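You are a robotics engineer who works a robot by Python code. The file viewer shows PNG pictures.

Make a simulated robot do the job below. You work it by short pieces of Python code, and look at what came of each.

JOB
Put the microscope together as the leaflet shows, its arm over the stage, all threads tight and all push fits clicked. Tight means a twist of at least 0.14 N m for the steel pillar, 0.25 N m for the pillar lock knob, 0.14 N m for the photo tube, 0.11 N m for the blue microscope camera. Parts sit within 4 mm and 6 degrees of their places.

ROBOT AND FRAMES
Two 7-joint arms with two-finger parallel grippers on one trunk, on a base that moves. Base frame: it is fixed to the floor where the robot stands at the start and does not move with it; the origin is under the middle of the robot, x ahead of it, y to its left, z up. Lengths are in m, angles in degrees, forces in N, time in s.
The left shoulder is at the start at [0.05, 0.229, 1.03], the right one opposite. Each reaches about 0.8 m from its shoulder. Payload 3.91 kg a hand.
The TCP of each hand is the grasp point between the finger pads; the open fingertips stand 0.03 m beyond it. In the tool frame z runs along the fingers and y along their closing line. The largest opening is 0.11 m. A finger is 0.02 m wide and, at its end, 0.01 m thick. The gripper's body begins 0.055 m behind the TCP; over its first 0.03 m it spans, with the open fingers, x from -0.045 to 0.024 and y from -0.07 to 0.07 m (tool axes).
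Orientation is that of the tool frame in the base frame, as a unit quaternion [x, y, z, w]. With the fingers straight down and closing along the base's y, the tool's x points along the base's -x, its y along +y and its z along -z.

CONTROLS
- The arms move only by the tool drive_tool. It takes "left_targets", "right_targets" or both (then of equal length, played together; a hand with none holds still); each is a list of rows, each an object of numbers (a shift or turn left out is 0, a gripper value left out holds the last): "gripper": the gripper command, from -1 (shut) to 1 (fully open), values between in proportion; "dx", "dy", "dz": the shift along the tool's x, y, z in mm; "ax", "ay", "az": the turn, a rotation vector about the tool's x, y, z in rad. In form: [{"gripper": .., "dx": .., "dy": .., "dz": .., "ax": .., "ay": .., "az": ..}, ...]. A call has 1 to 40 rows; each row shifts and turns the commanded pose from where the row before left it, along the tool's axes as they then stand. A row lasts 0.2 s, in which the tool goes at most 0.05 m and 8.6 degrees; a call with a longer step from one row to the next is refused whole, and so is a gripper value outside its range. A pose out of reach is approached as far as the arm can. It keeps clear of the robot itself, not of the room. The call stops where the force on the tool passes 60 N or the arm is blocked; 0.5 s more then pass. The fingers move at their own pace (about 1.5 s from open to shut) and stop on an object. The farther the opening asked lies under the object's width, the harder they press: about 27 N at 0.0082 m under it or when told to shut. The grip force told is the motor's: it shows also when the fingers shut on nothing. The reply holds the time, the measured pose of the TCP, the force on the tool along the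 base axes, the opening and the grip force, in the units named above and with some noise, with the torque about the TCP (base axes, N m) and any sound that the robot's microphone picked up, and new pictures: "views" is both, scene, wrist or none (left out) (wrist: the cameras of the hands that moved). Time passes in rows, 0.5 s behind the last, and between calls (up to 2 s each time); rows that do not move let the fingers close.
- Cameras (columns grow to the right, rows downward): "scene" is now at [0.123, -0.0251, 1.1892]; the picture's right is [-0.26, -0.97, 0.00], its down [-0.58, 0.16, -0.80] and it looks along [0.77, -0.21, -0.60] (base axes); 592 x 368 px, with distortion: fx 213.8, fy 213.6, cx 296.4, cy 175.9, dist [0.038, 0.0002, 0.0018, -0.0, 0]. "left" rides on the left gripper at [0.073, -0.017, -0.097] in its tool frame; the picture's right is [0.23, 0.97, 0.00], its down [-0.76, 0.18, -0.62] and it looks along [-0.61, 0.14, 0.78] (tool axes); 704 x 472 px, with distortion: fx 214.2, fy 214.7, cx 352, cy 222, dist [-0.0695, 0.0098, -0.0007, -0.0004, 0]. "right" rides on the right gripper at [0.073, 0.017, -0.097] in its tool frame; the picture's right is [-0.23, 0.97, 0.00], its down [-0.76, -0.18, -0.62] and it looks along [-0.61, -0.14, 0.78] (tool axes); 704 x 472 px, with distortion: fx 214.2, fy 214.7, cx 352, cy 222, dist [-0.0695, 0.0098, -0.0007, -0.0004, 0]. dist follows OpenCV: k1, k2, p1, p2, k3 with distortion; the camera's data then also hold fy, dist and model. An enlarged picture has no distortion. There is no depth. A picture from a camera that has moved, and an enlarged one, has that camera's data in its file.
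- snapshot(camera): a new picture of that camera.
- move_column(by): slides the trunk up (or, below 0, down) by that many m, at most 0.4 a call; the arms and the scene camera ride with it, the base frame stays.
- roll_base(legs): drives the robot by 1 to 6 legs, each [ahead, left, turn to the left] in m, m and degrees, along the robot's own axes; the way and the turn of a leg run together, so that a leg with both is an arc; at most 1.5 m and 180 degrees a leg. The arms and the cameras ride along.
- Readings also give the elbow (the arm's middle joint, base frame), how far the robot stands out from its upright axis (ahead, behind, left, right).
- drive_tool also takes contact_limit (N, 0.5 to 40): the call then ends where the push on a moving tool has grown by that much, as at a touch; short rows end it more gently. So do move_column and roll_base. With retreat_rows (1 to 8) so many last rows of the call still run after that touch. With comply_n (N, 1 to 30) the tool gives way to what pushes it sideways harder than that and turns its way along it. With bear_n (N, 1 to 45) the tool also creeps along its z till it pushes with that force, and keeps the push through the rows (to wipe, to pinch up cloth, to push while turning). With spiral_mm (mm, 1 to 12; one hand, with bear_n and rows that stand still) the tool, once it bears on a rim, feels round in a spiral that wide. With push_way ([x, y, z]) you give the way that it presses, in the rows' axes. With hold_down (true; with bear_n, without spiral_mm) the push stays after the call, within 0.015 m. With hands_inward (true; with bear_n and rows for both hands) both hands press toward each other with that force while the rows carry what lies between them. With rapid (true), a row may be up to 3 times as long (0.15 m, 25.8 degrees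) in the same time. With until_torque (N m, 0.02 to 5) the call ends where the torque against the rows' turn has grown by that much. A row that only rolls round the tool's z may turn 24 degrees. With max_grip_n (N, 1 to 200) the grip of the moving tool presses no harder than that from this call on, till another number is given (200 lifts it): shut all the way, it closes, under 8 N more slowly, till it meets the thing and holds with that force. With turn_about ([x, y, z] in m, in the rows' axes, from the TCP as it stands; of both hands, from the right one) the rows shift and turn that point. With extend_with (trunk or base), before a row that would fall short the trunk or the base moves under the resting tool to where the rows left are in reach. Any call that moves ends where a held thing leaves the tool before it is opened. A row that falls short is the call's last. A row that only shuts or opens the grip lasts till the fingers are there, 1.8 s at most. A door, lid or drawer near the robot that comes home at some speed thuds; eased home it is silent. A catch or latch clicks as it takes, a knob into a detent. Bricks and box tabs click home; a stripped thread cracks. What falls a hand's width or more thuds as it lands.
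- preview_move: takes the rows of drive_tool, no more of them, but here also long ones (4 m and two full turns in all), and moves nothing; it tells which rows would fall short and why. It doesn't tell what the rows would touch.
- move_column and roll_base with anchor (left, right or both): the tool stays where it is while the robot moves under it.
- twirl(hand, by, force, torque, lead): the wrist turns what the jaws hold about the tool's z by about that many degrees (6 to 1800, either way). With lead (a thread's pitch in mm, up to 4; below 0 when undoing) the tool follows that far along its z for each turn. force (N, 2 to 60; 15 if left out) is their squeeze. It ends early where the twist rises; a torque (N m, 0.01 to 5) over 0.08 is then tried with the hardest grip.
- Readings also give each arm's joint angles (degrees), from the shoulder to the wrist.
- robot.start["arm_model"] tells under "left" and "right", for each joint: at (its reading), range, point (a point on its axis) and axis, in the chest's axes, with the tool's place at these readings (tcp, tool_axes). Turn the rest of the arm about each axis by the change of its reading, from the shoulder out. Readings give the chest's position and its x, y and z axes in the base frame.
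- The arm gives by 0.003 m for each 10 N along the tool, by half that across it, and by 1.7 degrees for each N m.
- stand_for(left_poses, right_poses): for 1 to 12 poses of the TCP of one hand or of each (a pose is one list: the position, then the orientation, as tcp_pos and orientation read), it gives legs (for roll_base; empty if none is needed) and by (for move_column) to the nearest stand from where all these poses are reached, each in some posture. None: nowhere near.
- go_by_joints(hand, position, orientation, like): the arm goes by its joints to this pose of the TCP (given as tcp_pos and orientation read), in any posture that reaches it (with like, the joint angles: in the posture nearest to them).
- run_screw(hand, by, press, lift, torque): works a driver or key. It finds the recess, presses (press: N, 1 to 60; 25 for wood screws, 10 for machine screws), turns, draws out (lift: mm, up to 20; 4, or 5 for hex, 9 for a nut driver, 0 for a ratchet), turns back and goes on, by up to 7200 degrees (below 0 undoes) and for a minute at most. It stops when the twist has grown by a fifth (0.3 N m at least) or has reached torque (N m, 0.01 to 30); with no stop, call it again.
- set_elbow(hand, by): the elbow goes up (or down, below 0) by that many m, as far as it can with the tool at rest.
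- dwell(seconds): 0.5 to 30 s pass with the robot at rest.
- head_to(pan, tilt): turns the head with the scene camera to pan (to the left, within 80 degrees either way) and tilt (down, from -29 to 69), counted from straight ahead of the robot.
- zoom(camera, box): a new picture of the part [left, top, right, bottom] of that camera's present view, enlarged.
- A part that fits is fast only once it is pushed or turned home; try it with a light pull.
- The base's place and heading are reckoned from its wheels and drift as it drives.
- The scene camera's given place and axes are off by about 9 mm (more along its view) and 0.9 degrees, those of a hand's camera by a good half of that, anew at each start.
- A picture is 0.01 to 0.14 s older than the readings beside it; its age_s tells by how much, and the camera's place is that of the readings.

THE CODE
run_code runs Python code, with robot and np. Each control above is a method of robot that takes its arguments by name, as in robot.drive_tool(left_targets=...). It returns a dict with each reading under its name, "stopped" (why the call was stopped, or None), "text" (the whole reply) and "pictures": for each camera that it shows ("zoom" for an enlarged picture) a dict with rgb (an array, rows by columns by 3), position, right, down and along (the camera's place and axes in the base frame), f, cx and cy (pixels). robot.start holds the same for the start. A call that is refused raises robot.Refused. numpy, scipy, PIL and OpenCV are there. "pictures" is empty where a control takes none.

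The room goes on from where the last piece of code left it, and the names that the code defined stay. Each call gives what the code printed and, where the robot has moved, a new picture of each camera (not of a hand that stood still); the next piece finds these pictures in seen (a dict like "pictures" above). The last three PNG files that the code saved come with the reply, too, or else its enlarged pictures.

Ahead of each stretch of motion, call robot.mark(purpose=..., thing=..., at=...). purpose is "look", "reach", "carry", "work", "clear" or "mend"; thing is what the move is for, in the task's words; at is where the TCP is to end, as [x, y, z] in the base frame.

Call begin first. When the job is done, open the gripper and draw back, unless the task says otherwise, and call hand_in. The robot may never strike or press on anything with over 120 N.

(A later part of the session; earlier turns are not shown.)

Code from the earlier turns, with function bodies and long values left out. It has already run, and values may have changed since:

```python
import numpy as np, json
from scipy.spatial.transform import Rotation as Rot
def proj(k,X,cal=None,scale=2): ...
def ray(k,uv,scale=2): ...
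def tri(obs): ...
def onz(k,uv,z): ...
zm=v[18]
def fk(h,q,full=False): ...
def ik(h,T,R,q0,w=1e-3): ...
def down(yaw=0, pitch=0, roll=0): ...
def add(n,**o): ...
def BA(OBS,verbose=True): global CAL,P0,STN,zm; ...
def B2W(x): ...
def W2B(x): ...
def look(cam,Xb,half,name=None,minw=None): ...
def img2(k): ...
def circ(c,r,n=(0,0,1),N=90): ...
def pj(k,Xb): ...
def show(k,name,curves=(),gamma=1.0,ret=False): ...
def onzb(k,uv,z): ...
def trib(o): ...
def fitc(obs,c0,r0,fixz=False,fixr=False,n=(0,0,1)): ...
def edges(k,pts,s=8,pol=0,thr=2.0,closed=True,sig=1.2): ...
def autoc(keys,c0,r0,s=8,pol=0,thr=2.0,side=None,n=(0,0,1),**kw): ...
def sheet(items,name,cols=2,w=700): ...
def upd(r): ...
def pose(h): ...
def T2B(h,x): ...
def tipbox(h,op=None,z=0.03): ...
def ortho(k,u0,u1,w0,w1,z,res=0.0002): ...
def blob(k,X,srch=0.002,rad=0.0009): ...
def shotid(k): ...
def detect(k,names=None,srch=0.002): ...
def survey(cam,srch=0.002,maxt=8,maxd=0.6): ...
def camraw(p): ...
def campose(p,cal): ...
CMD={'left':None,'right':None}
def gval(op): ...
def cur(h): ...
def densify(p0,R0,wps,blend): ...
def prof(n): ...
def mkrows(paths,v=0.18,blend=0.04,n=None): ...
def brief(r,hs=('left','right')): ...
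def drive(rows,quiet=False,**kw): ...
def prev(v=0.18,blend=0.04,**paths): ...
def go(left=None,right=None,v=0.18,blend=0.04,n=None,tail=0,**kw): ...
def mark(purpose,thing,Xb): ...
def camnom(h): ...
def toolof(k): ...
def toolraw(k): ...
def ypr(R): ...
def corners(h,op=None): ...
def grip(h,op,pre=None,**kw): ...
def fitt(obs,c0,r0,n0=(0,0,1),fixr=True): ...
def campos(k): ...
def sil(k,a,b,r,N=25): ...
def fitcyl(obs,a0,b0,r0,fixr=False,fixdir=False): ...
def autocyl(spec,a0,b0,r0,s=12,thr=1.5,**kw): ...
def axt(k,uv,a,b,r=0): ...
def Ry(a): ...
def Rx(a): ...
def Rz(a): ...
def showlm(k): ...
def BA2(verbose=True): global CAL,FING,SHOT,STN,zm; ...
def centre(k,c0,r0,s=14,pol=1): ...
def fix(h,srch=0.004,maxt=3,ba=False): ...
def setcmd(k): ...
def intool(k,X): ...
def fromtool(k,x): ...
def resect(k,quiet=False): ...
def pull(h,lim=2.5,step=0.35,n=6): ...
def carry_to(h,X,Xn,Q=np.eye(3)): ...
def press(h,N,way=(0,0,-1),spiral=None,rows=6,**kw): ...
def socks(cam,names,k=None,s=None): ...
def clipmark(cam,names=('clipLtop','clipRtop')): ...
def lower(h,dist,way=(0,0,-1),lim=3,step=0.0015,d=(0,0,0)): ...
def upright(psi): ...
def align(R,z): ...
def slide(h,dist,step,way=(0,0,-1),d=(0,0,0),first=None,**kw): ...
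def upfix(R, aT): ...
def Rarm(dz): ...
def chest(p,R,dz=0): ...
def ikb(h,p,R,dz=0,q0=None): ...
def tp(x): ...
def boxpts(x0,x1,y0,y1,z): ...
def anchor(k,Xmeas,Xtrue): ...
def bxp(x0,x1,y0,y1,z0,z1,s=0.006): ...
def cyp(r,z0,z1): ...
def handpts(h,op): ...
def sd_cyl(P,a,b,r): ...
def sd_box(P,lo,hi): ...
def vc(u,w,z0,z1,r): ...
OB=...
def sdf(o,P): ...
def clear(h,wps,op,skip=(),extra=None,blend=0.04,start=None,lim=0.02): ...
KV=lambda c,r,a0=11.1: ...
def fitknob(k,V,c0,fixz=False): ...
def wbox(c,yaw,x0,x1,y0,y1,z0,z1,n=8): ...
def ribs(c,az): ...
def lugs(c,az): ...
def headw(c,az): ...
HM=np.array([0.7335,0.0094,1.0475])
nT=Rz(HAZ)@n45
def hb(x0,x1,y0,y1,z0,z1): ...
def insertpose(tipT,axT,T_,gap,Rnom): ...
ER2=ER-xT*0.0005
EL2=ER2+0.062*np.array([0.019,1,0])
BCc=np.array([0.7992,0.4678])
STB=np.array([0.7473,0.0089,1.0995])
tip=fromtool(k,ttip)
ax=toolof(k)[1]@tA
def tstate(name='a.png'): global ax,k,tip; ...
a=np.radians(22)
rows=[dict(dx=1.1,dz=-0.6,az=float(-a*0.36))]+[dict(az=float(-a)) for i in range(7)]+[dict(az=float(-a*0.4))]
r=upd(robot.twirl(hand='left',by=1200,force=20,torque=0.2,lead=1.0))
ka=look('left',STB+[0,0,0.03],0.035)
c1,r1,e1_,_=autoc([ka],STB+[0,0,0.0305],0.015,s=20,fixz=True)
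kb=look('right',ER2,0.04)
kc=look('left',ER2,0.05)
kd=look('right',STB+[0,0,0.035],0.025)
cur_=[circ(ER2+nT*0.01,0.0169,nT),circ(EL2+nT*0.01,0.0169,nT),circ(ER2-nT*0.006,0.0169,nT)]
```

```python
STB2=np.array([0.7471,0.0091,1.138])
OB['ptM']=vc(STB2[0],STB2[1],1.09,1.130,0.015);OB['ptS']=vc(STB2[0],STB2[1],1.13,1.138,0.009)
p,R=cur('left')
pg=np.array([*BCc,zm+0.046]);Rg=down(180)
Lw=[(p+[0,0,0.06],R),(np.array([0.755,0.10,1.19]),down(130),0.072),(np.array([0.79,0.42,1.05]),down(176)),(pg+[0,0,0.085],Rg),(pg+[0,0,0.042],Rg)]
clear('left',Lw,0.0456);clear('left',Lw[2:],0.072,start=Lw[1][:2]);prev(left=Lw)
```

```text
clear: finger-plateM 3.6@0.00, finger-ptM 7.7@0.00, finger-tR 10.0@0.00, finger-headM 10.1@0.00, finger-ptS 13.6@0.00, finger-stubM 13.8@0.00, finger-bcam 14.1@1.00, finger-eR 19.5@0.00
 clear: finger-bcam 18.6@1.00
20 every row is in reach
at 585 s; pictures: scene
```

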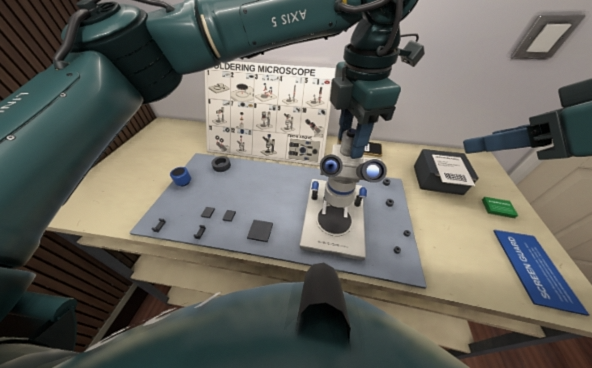

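```python
Lw[0]=(p+[0,0,0.068],R);Lw[1]=(np.array([0.755,0.10,1.195]),down(130),0.072)
mark('reach','blue microscope camera',pg)
r=go(left=Lw)
k=fix('left')
ka=look('left',[*BCc,0.90],0.045)
c3,r3,e3_,_=autoc([ka],[*BCc,0.908],0.018,s=25,fixz=True);print('disc',c3,r3,e3_,intool(ka,c3))
show(ka,'a.png',[circ(c3,r3),circ(c3-[0,0,0.002],0.024),circ([*c3[:2],zm+0.010],0.024)],gamma=0.7)
```

```text
t=590.0 stopped=None
 left p=[0.8015 0.469  0.9511] ypr=[179.87   0.14  -0.21] F=[ 0.8 -0.9 -0.7] T=[-0.01 -0.03 -0.03] op=0.0715 g=0.0 q=[91, 62, -102, 81, -88, 80, 17]
 left joints allow a turn about the tool's z of: [190.0, -150.0]
  err left [2.3 1.2 1. ] [ 0.21  0.14 -0.13] rows 21
left ['l868', 'l869', 'l870'] ['m18', 'm22', 'm0', 'm3', 'm23', 'n0']
 drop m3
 resect 5 res [0.1 0.1 0.1 0.1 0.1]
 tool [0.8008 0.4687 0.9507] -raw [-1.2 -0.4 -0.7] -tcp [-0.7 -0.3 -0.4] ypr [179.74   0.1   -0.18]
disc [0.7992 0.4677 0.908 ] 0.01793459999379469 0.03726650209434029 [-0.0015  0.0011  0.0427]
at 590 s; pictures: scene, left, a.png
```

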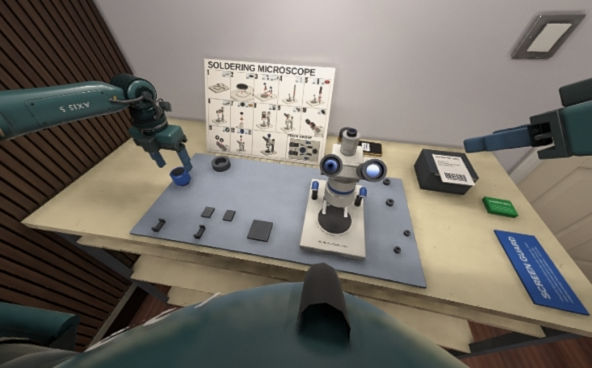

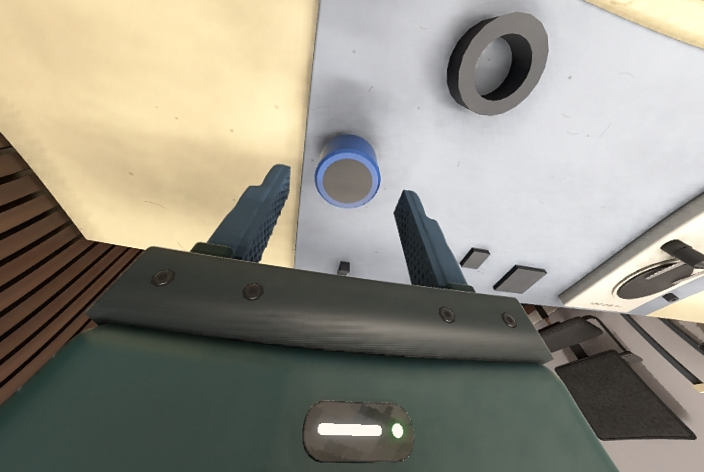

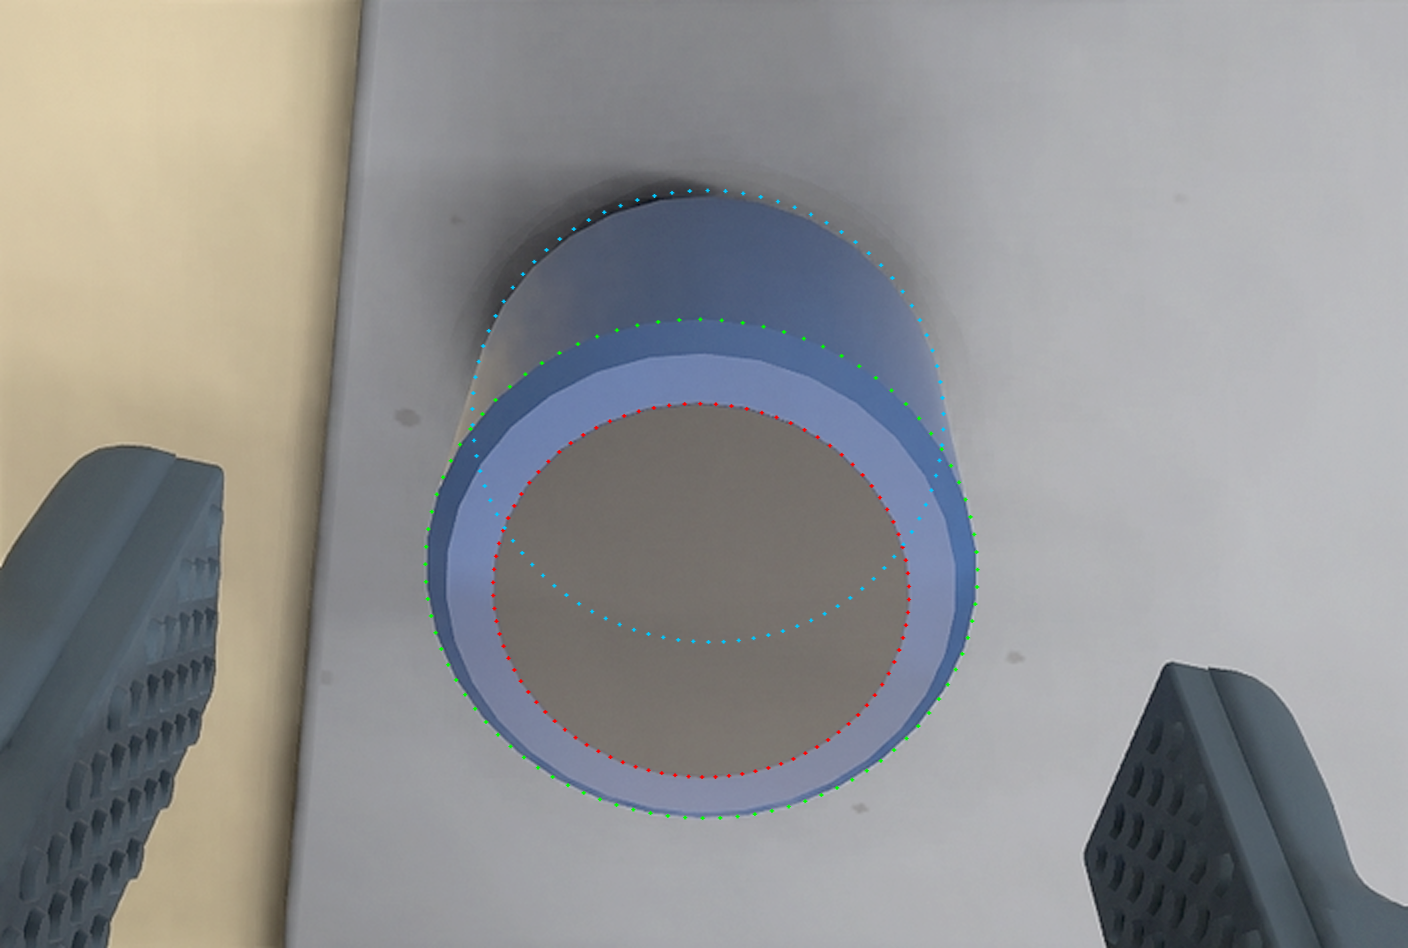

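```python
pg=np.array([c3[0],c3[1],zm+0.045])
r=go(left=[(pg,Rg,0.062)],n=5,tail=1)
k=fix('left')
ka=look('left',[*BCc,0.90],0.045)
c3,r3,e3_,_=autoc([ka],[*BCc,0.908],0.018,s=25,fixz=True);dd=intool(ka,c3);print('disc',c3,r3,e3_,dd)
pc=cur('left')[0];tgt=np.array([c3[0],c3[1],pc[2]])
r=grip('left',0.0,pre=(pc+(tgt-pc)*0.75,cur('left')[1]) if np.hypot(*dd[:2])>0.0008 else None)
k=fix('left')
ka=look('left',[*BCc,0.90],0.045)
c3,r3,e3_,_=autoc([ka],[*BCc,0.908],0.018,s=25,fixz=True);print('disc',c3,r3,e3_,intool(ka,c3))
show(ka,'a.png',[circ(c3,r3),circ(c3-[0,0,0.002],0.024),circ([*c3[:2],zm+0.011],0.024)],gamma=0.7)
```

```text
t=591.7 stopped=None
 left p=[0.8007 0.4673 0.9052] ypr=[-179.79   -0.04    0.34] F=[-0.9 -0.   0.5] T=[0.01 0.   0.  ] op=0.0615 g=0.1 q=[87, 61, -104, 79, -88, 73, 17]
 left joints allow a turn about the tool's z of: [190.0, -150.0]
  err left [ 1.5 -0.4 -1.9] [-0.34 -0.04  0.21] rows 6
left ['l872', 'l873', 'l874'] ['m0', 'n4']
 resect 2 res [0.3 0.4]
 tool [0.7991 0.4673 0.9056] -raw [-2.3 -0.3 -0. ] -tcp [-1.5 -0.   0.4] ypr [-179.8    -0.03    0.29]
disc [0.7993 0.4677 0.908 ] 0.017947255160531788 0.037085807691459416 [ 0.0001 -0.0004 -0.0024]
t=592.7 stopped=None
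 left p=[0.8007 0.4674 0.9051] ypr=[-179.79   -0.01    0.11] F=[-1.4  0.8  0.4] T=[-0.01  0.02  0.03] op=0.0474 g=26.9 q=[87, 61, -104, 79, -88, 73, 18]
 left_mean force: [0.08, 0.27, 0.02] | right_mean force: [-0.06, -0.05, -0.16] | left joints allow a turn about the tool's z of: [190.0, -150.0]
left ['l876', 'l877', 'l878'] ['n4', 'n5']
 resect 2 res [0.2 0.1]
 tool [0.7991 0.4674 0.9055] -raw [-2.3 -0.3 -0.1] -tcp [-1.6 -0.   0.4] ypr [-179.82   -0.03    0.19]
disc [0.7991 0.4674 0.908 ] 0.017969901020594627 0.037860842511577085 [ 0.0001 -0.0001 -0.0025]
at 593 s; pictures: scene, left, a.png
```

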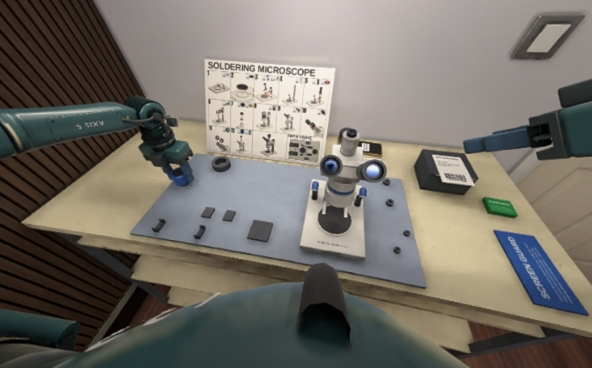

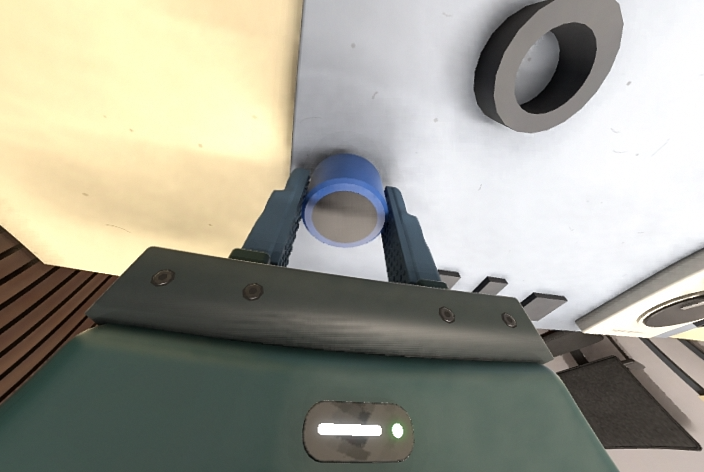

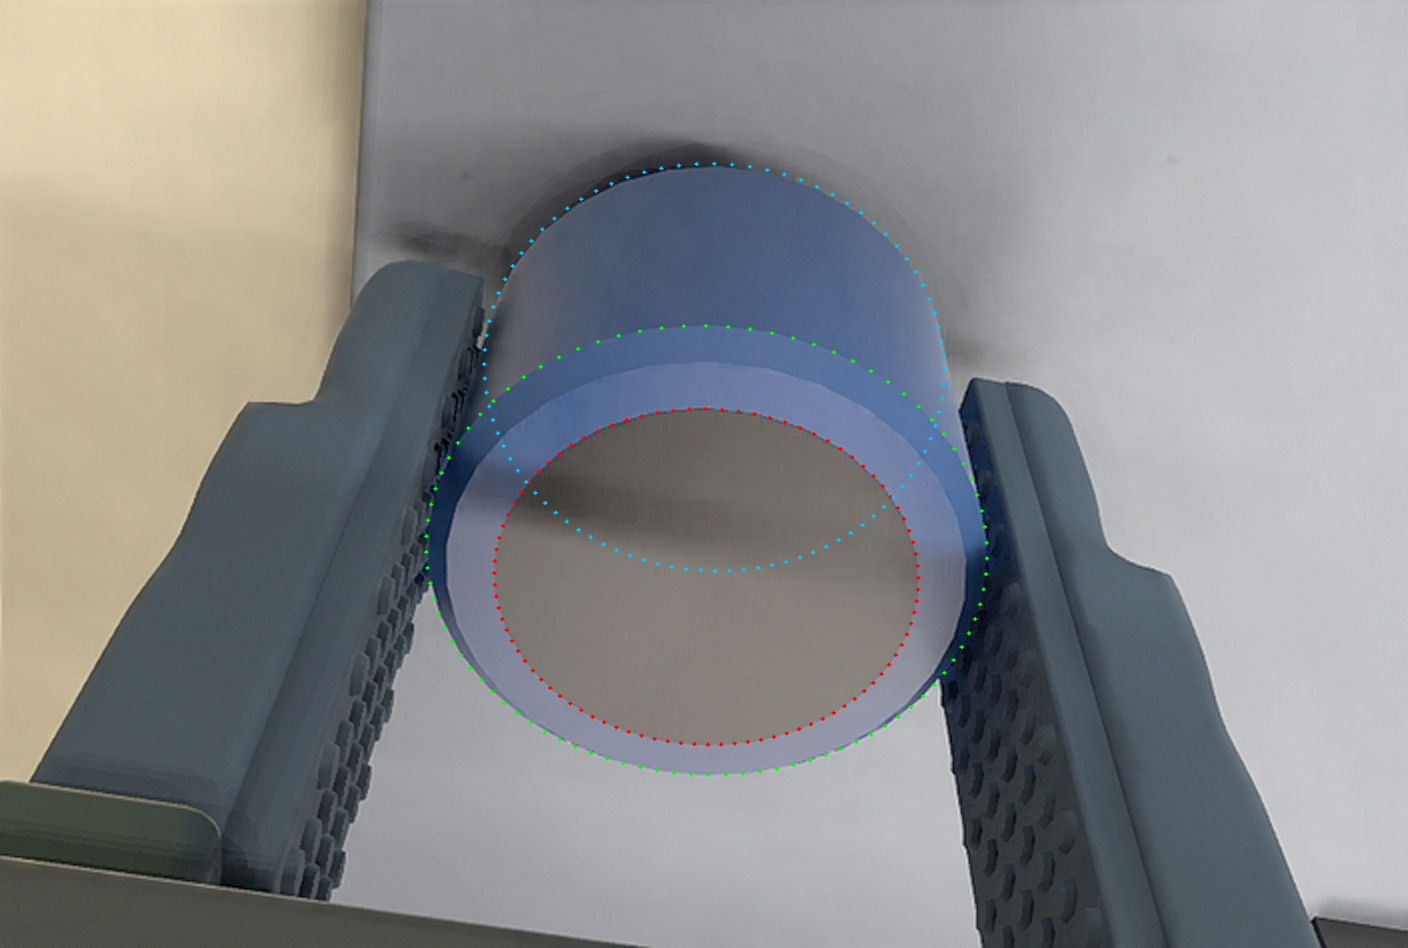

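```python
bT=intool(ka,c3);bA=toolof(ka)[1].T@np.array([0,0,1.]);btip=bT-bA*0.046
fix('right');CMD['right']=None
kr=look('right',STB2-[0,0,0.01],0.03)
kss=survey('scene',srch=0.004,maxt=3);resect(kss[0])
ksn=look('scene',STB2-[0,0,0.01],0.03)
sheet([show(q,None,[circ(STB2,0.008),circ(STB2-[0,0,0.008],0.015),circ(STB-[0,0,0.008],0.015)],gamma=0.7,ret=True) for q in(kr,ksn)],'a.png',w=950)
Rt=upfix(down(250),bA);pI=STB2+[0,0,0.006]-Rt@btip
print(pI,ikb('left',pI,Rt,0,q0=[105,7,-86,82,-76,98,146]))
p,R=cur('left');OB.pop('bcam',None)
Lw=[(p+[0,0,0.08],R),(np.array([0.77,0.27,1.15]),down(205)),(pI+[0,0.075,0.028],down(243)),(pI+[0,0,0.016],Rt),(pI,Rt)]
ex=np.vstack([cyp(0.024,bT[2],btip[2]-0.01),cyp(0.016,btip[2]-0.01,btip[2])])
clear('left',Lw,0.048,extra=ex);prev(left=Lw)
```

```text
right ['r880'] ['m1', 'm15', 'n3', 'm40']
 resect 4 res [0.2 0.4 0.6 0.5]
 tool [ 0.7119 -0.1871  1.1695] -raw [1.4 0.9 0.3] -tcp [1.1 0.7 1.3] ypr [31.52 44.94 -0.03]
scene ['s882', 's883'] ['m23', 'm24', 'm30', 'm31', 'n2', 'm28', 'm32']
 resect 7 res [0.1 0.1 0.1 0.1 0.1 0.1 0.1]
[0.7471 0.009  1.1875] (array([110,   5, -83,  76, -73, 103, 144]), np.float64(0.0), np.float64(0.0))
 clear: held-mat -0.2@0.00, held-ptS 9.0@1.00, held-ptM 14.0@1.00, finger-mat 15.2@0.00
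21 every row is in reach
at 593 s; pictures: scene, a.png
```

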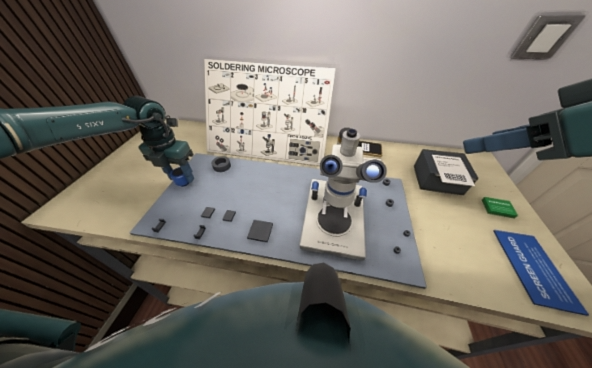

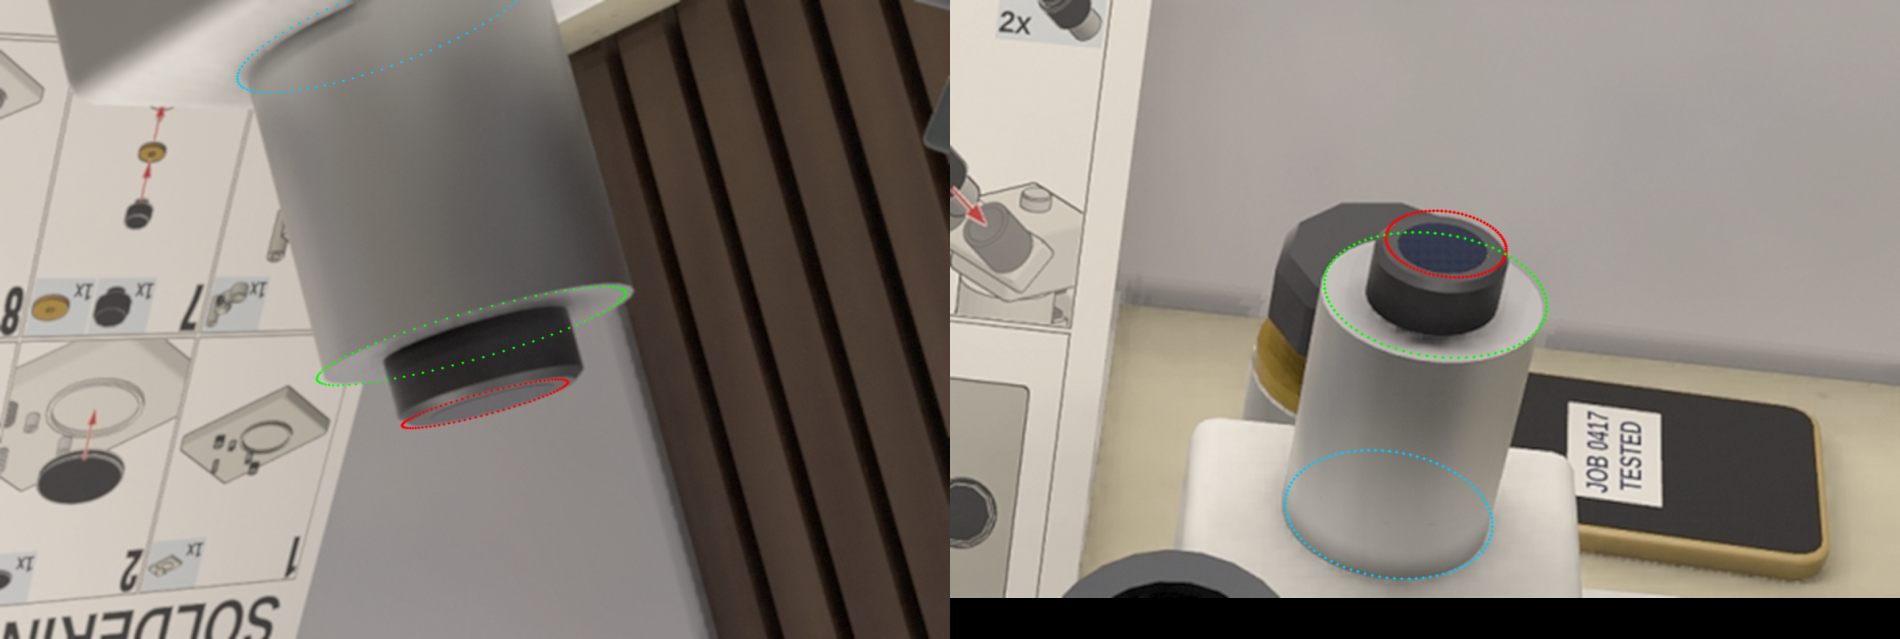

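```python
STB2=np.array([0.7469,0.0094,1.1377])
pI=STB2+[0.001,0,0.005]-Rt@btip
Lw=[(p+[0,0,0.08],R),(np.array([0.77,0.27,1.15]),down(205)),(pI+[0,0.075,0.028],down(243)),(pI+[0,0,0.016],Rt),(pI,Rt)]
mark('carry','blue microscope camera',pI-[0,0,0.011])
r=go(left=Lw,tail=1)
def bstate(name='a.png'):
    global k,tip,ax
    k=fix('left')
    tip=fromtool(k,btip);ax=toolof(k)[1]@bA
    print('tip-STB2',(tip-STB2)*1000,'ax',np.degrees(ax[:2]))
    fix('right');CMD['right']=None
    kb=look('right',STB2+[0,0,0.003],0.03);kc=look('scene',STB2+[0,0,0.003],0.03)
    ims=[show(q,None,[circ(tip,0.016,ax),circ(STB2-[0,0,0.008],0.015),circ(tip+ax*0.0115,0.024,ax)],gamma=0.7,ret=True) for q in(kb,kc)]
    sheet(ims,name,w=950)
bstate()
```

```text
t=597.5 stopped=None
 left p=[0.7478 0.0103 1.1865] ypr=[-109.88   -0.05    0.15] F=[-0.4 -0.3 -1.5] T=[ 0.01 -0.01  0.  ] op=0.0474 g=26.2 q=[119, 6, -95, 76, -62, 95, 140]
 left joints allow a turn about the tool's z of: [310.0, -60.0]
  err left [-0.1  0.9  0.3] [0.03 0.02 0.12] rows 22
left ['l885', 'l886', 'l887'] ['m23', 'm30', 'm31', 'n0', 'm1', 'm15', 'n3', 'm41']
 resect 8 res [0.2 0.3 0.5 0.5 0.3 0.4 0.2 0.6]
 tool [0.7471 0.0103 1.1875] -raw [-0.1  0.2 -1. ] -tcp [-0.8 -0.   1. ] ypr [-109.94   -0.03    0.22]
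tip-STB2 [0.1369 0.9169 6.3368] ax [-0.0305  0.0108]
right ['r888'] ['m1', 'm15', 'n3', 'm40']
 resect 4 res [0.3 0.2 0.6 0.5]
 tool [ 0.7119 -0.1871  1.1695] -raw [1.4 0.8 0.3] -tcp [1.1 0.7 1.4] ypr [31.53 44.94 -0.03]
at 598 s; pictures: scene, left, a.png
```

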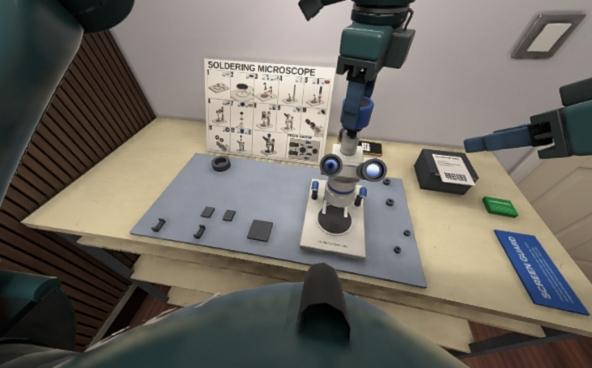

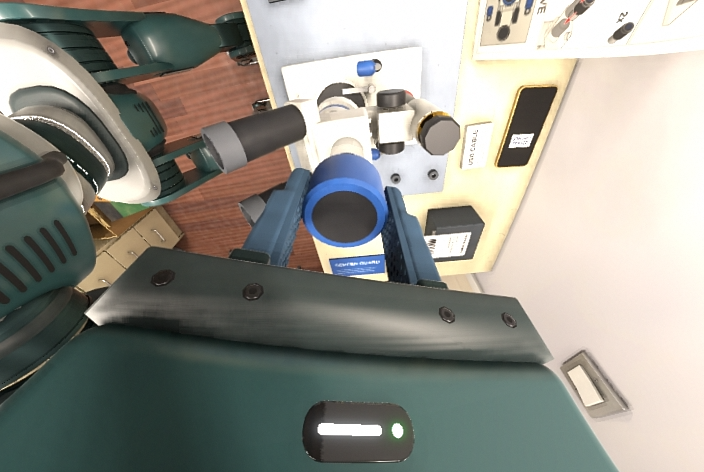

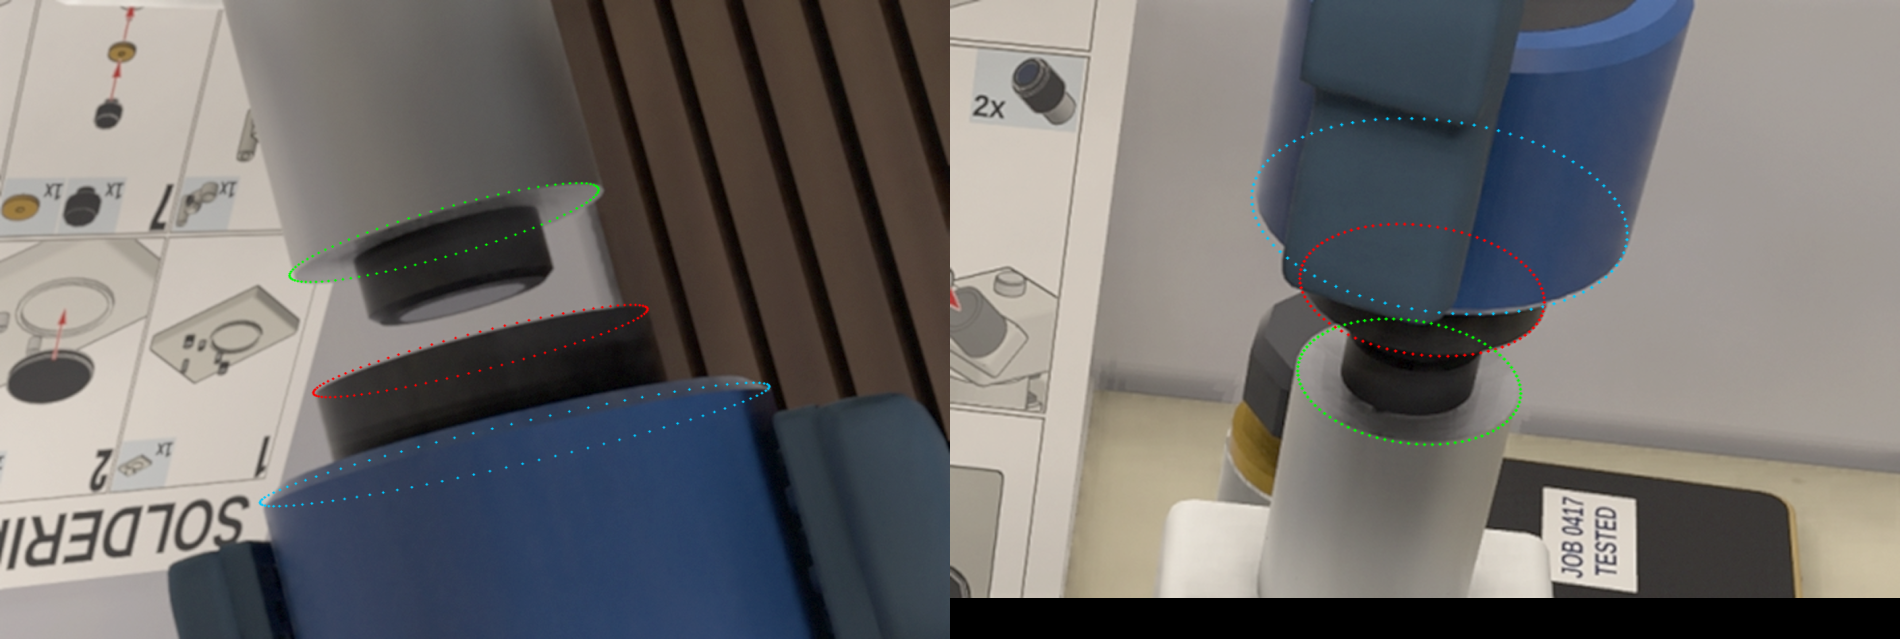

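```python
mark('work','blue microscope camera',pI-[0,0,0.013])
r=slide('left',0.015,0.00125,d=(-0.0001,-0.0006,0),comply_n=1,contact_limit=3)
bstate()
```

```text
t=600.5 stopped=stopped in row 12 (left hand): the force on the tool changed by as much as was asked; the commanded pose now lies on the row's line, as far along as the tool got
 left p=[0.7467 0.0099 1.1756] ypr=[-109.77   -0.05    0.15] F=[ 0.3 -0.5  0.2] T=[ 0.02 -0.    0.02] op=0.0474 g=26.7 q=[118, 6, -96, 77, -62, 94, 141]
 left joints allow a turn about the tool's z of: [310.0, -60.0] | stopped in row 12 (left hand): the force on the tool changed by as much as was asked; the commanded pose now lies on the row's line, as far along as the tool got
  moved mm [ -1.2  -0.3 -10.9]
left ['l891', 'l892', 'l893'] ['m23', 'm30', 'm31', 'n0', 'm1', 'm15', 'n3', 'm41']
 resect 8 res [0.1 0.3 0.4 0.3 0.4 0.2 0.3 0.4]
 tool [0.7466 0.0094 1.1755] -raw [-0.3 -0.5  0.4] -tcp [-0.1 -0.6 -0.1] ypr [-109.86   -0.15    0.24]
tip-STB2 [-0.2538  0.1354 -5.6709] ax [-0.0957 -0.094 ]
right ['r894'] ['m1', 'm15', 'n3', 'm40']
 resect 4 res [0.2 0.3 0.6 0.5]
 tool [ 0.7119 -0.1871  1.1694] -raw [1.5 0.8 0.3] -tcp [1.1 0.6 1.3] ypr [31.52 44.94 -0.03]
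at 600 s; pictures: scene, left, a.png
```

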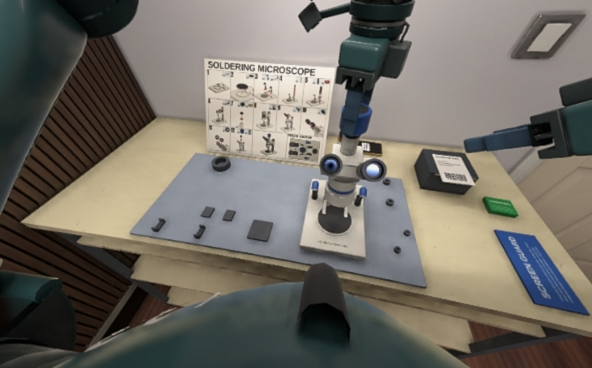

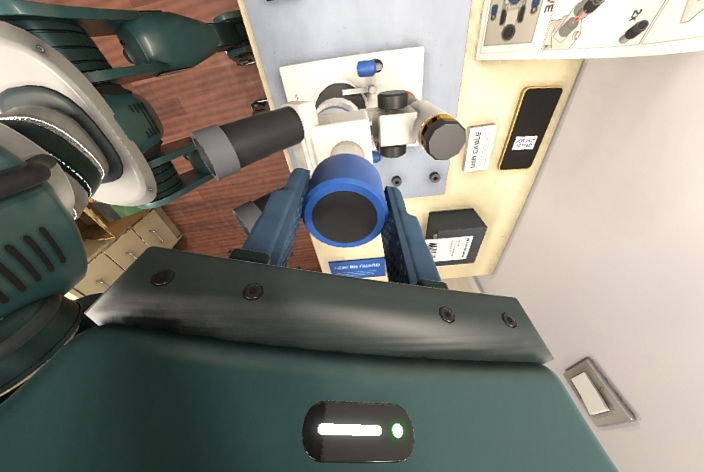

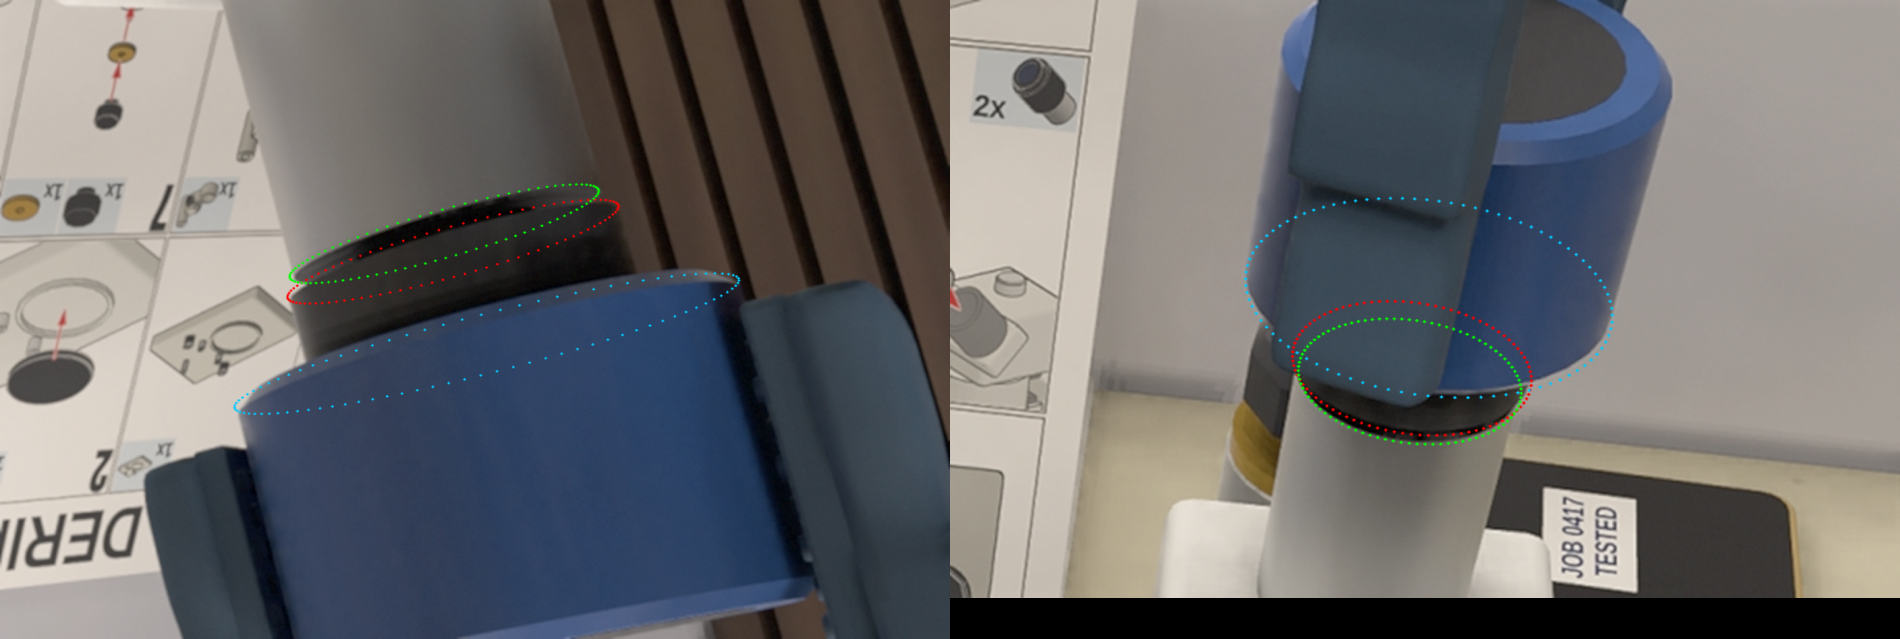

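```python
def headaz(name=None):
    fix('right');CMD['right']=None
    kb=look('right',(ER2+EL2)/2+nT*0.005,0.045)
    out=[]
    def model(th):
        Q=Rot.from_euler('z',th,degrees=True).as_matrix();n=Q@nT
        return [HM+Q@(E+nT*0.010-HM) for E in(ER2,EL2)],n
    cs,n=model(0)
    a_,r_,e_,_=autoc([kb],cs[0],0.0133,s=25,n=n,fixr=True,fixz=True)
    b_,r_,e2_,_=autoc([kb],cs[1]+[-0.001,-0.001,0],0.0133,s=25,n=n,fixr=True,fixz=True)
    print('cups',a_,e_,b_,e2_,'az',np.degrees(np.arctan2(-(b_-a_)[0],(b_-a_)[1])))
    if name: show(kb,name,[circ(a_,0.0133,n),circ(b_,0.0133,n)],gamma=0.7)
    return kb
h0=headaz('b.png')
rows=[dict(dz=0.6,az=float(a*0.4))]+[dict(dz=0.05+(0.3 if i==0 else 0),az=float(a)) for i in range(11)]+[dict(dz=0.03,az=float(a*0.4))]
r=drive({'left':rows},until_torque=0.1)
bstate()
h1=headaz()
```

```text
right ['r897'] []
 resect 4 res [0.2 0.3 0.6 0.5]
 tool [ 0.7119 -0.1871  1.1694] -raw [1.5 0.8 0.3] -tcp [1.1 0.6 1.3] ypr [31.52 44.94 -0.03]
cups [ 0.6549 -0.0199  1.1336] 0.15739322134939257 [0.6548 0.0443 1.1333] 0.17884943829035968 az 0.05361849709150905
t=603.5 stopped=None
 left p=[0.747  0.0086 1.1755] ypr=[-9.44  0.31  0.18] F=[ 0.  -0.1  2.9] T=[0.05 0.03 0.  ] op=0.0474 g=26.9 q=[108, 6, -83, 77, -74, 102, -115]
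 left joints allow a turn about the tool's z of: [50.0, -320.0]
left ['l899', 'l900', 'l901'] ['m23', 'm24', 'm30', 'n1', 'n2', 'm15', 'm28']
 drop m30
 drop m23
 resect 5 res [0.7 1.  0.6 0.5 1. ]
 tool [0.7465 0.0103 1.1749] -raw [-0.4  0.8  0.2] -tcp [-0.5  1.7 -0.6] ypr [-8.83  0.23 -0.03]
tip-STB2 [-0.2749  0.684  -6.2668] ax [-0.2248  0.2576]
right ['r902'] ['m1', 'm15', 'n3', 'm40']
 resect 4 res [0.2 0.3 0.6 0.5]
 tool [ 0.712  -0.187   1.1695] -raw [1.5 0.9 0.4] -tcp [1.1 0.7 1.4] ypr [31.54 44.96 -0.05]
right ['r905'] []
 resect 4 res [0.2 0.3 0.6 0.5]
 tool [ 0.712  -0.187   1.1695] -raw [1.5 0.9 0.4] -tcp [1.1 0.7 1.4] ypr [31.54 44.96 -0.05]
cups [ 0.6548 -0.0201  1.1335] 0.15490181455906535 [0.6548 0.044  1.1333] 0.17577806656002018 az 0.01664987954819787
at 603 s; pictures: scene, left, b.png, a.png
```

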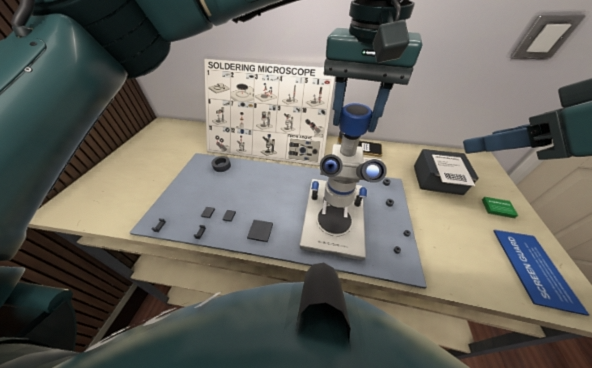

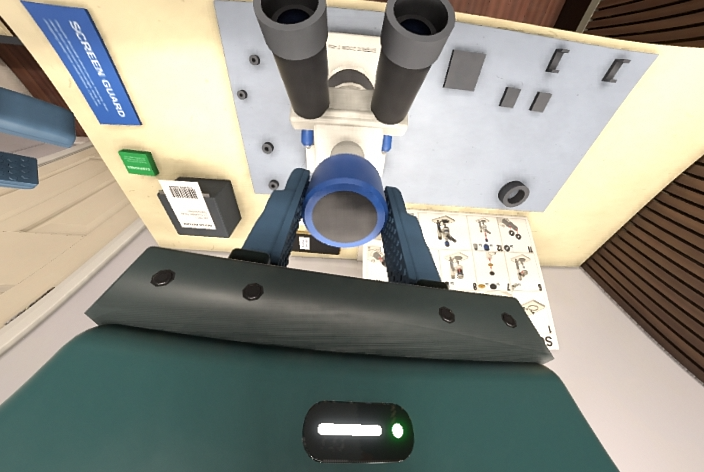

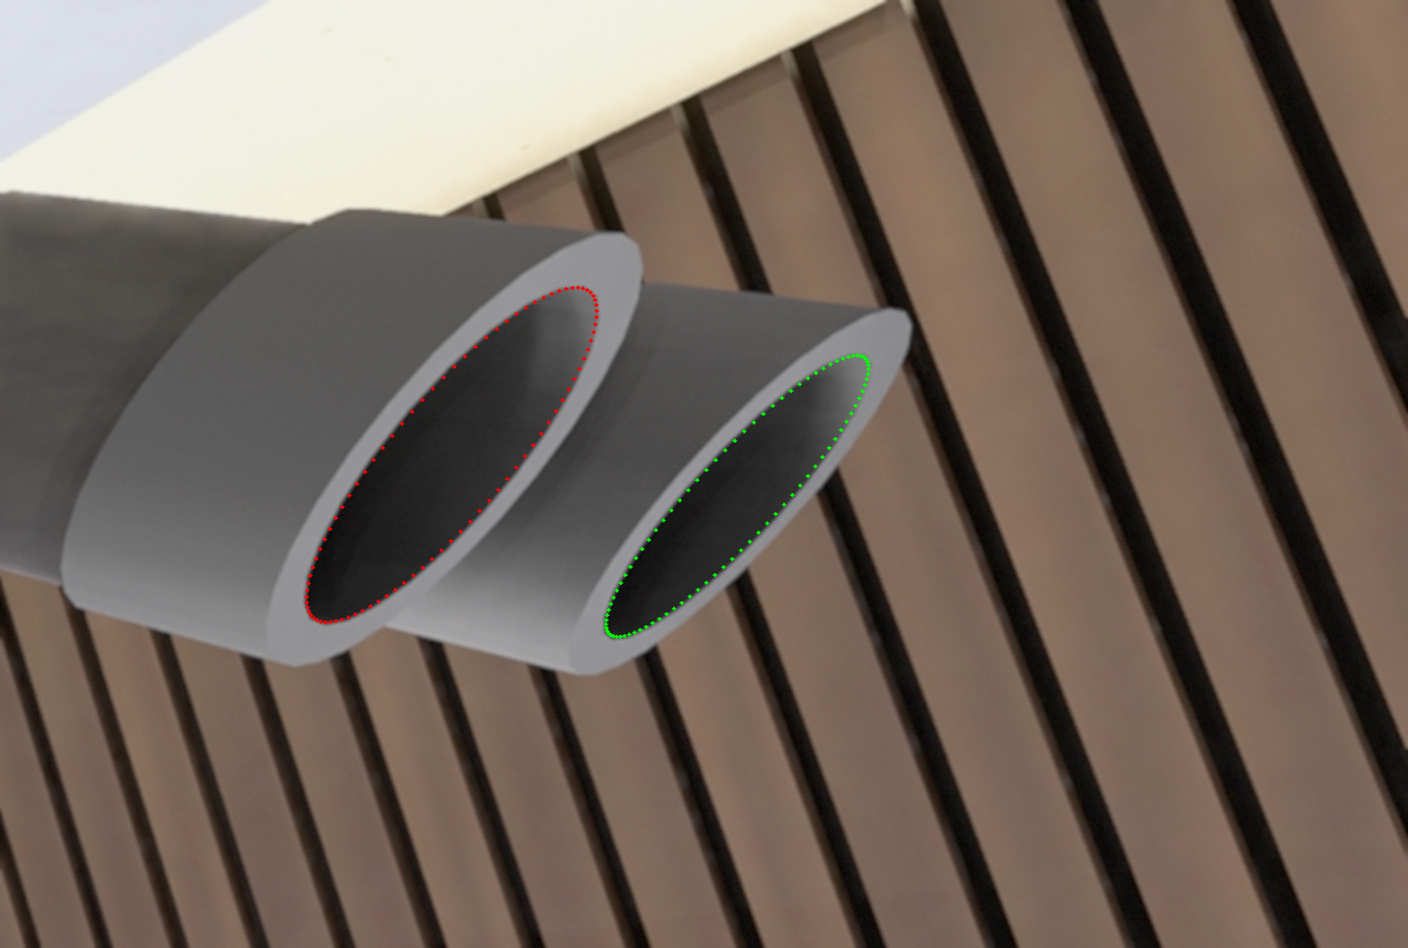

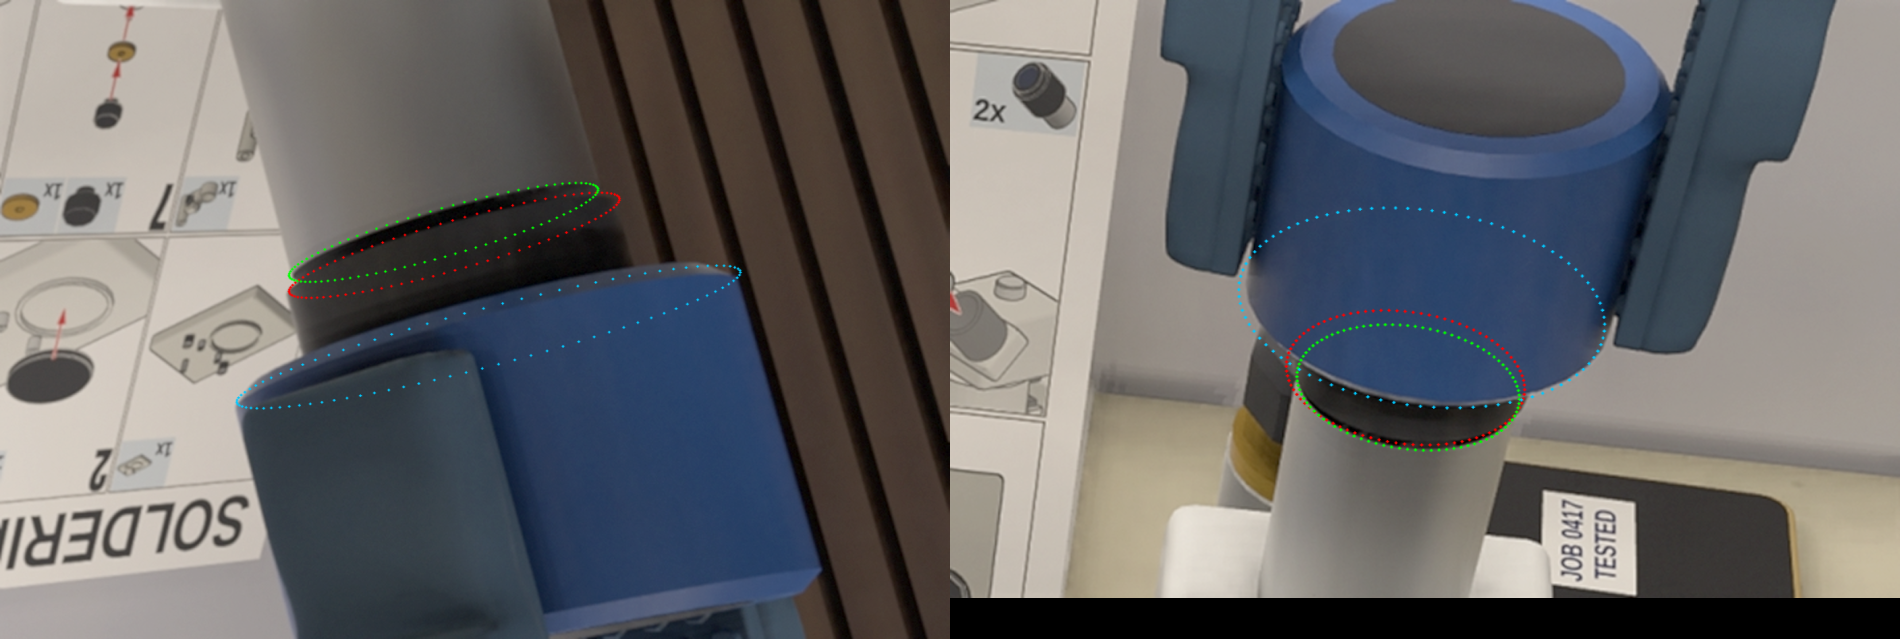

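```python
r=drive({'left':[dict(gripper=gval(0.057))]})
rows=[dict(dz=-0.6,az=float(-a*0.4))]+[dict(az=float(-a)) for i in range(7)]+[dict(az=float(-a*0.4))]
r=drive({'left':rows})
k=fix('left')
ka=look('left',STB2+[0,0,0.035],0.04)
c3,r3,e3_,_=autoc([ka],STB2+[0,0,0.0397],0.018,s=25,fixz=True);print('disc',c3,r3,e3_,intool(ka,c3))
show(ka,'a.png',[circ(c3,r3),circ(c3-[0,0,0.002],0.024)],gamma=0.7)
```

```text
t=604.0 stopped=None
 left p=[0.7478 0.0094 1.1729] ypr=[-9.44  0.31  0.18] F=[-0.2 -1.1  0.1] T=[0.   0.02 0.02] op=0.0574 g=0.1 q=[108, 6, -83, 78, -74, 102, -115]
 left_mean force: [0.27, 0.26, 0.54] | right_mean force: [-0.24, 0.04, -0.32] | left joints allow a turn about the tool's z of: [50.0, -320.0]
t=606.3 stopped=None
 left p=[0.7465 0.0101 1.1739] ypr=[162.42  -0.36   0.01] F=[0.7 0.6 0.5] T=[-0.02  0.   -0.02] op=0.0574 g=0.1 q=[121, 5, -100, 78, -58, 90, 51]
 left joints allow a turn about the tool's z of: [230.0, -150.0]
left ['l907', 'l908', 'l909'] ['m23', 'm24', 'm31', 'n2', 'n7', 'm3', 'n5', 'm41', 'm15', 'm40']
 drop n7
 drop m3
 resect 8 res [0.2 0.2 0.2 0.5 0.4 0.5 0.5 0.2]
 tool [0.7464 0.009  1.1746] -raw [-0.6 -1.3 -1.2] -tcp [-0.2 -1.1  0.7] ypr [162.39  -0.26  -0.07]
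disc [0.7466 0.0091 1.1774] 0.017938621083456563 0.03460248129684395 [ 0.0002 -0.0002 -0.0028]
at 606 s; pictures: scene, left, a.png
```

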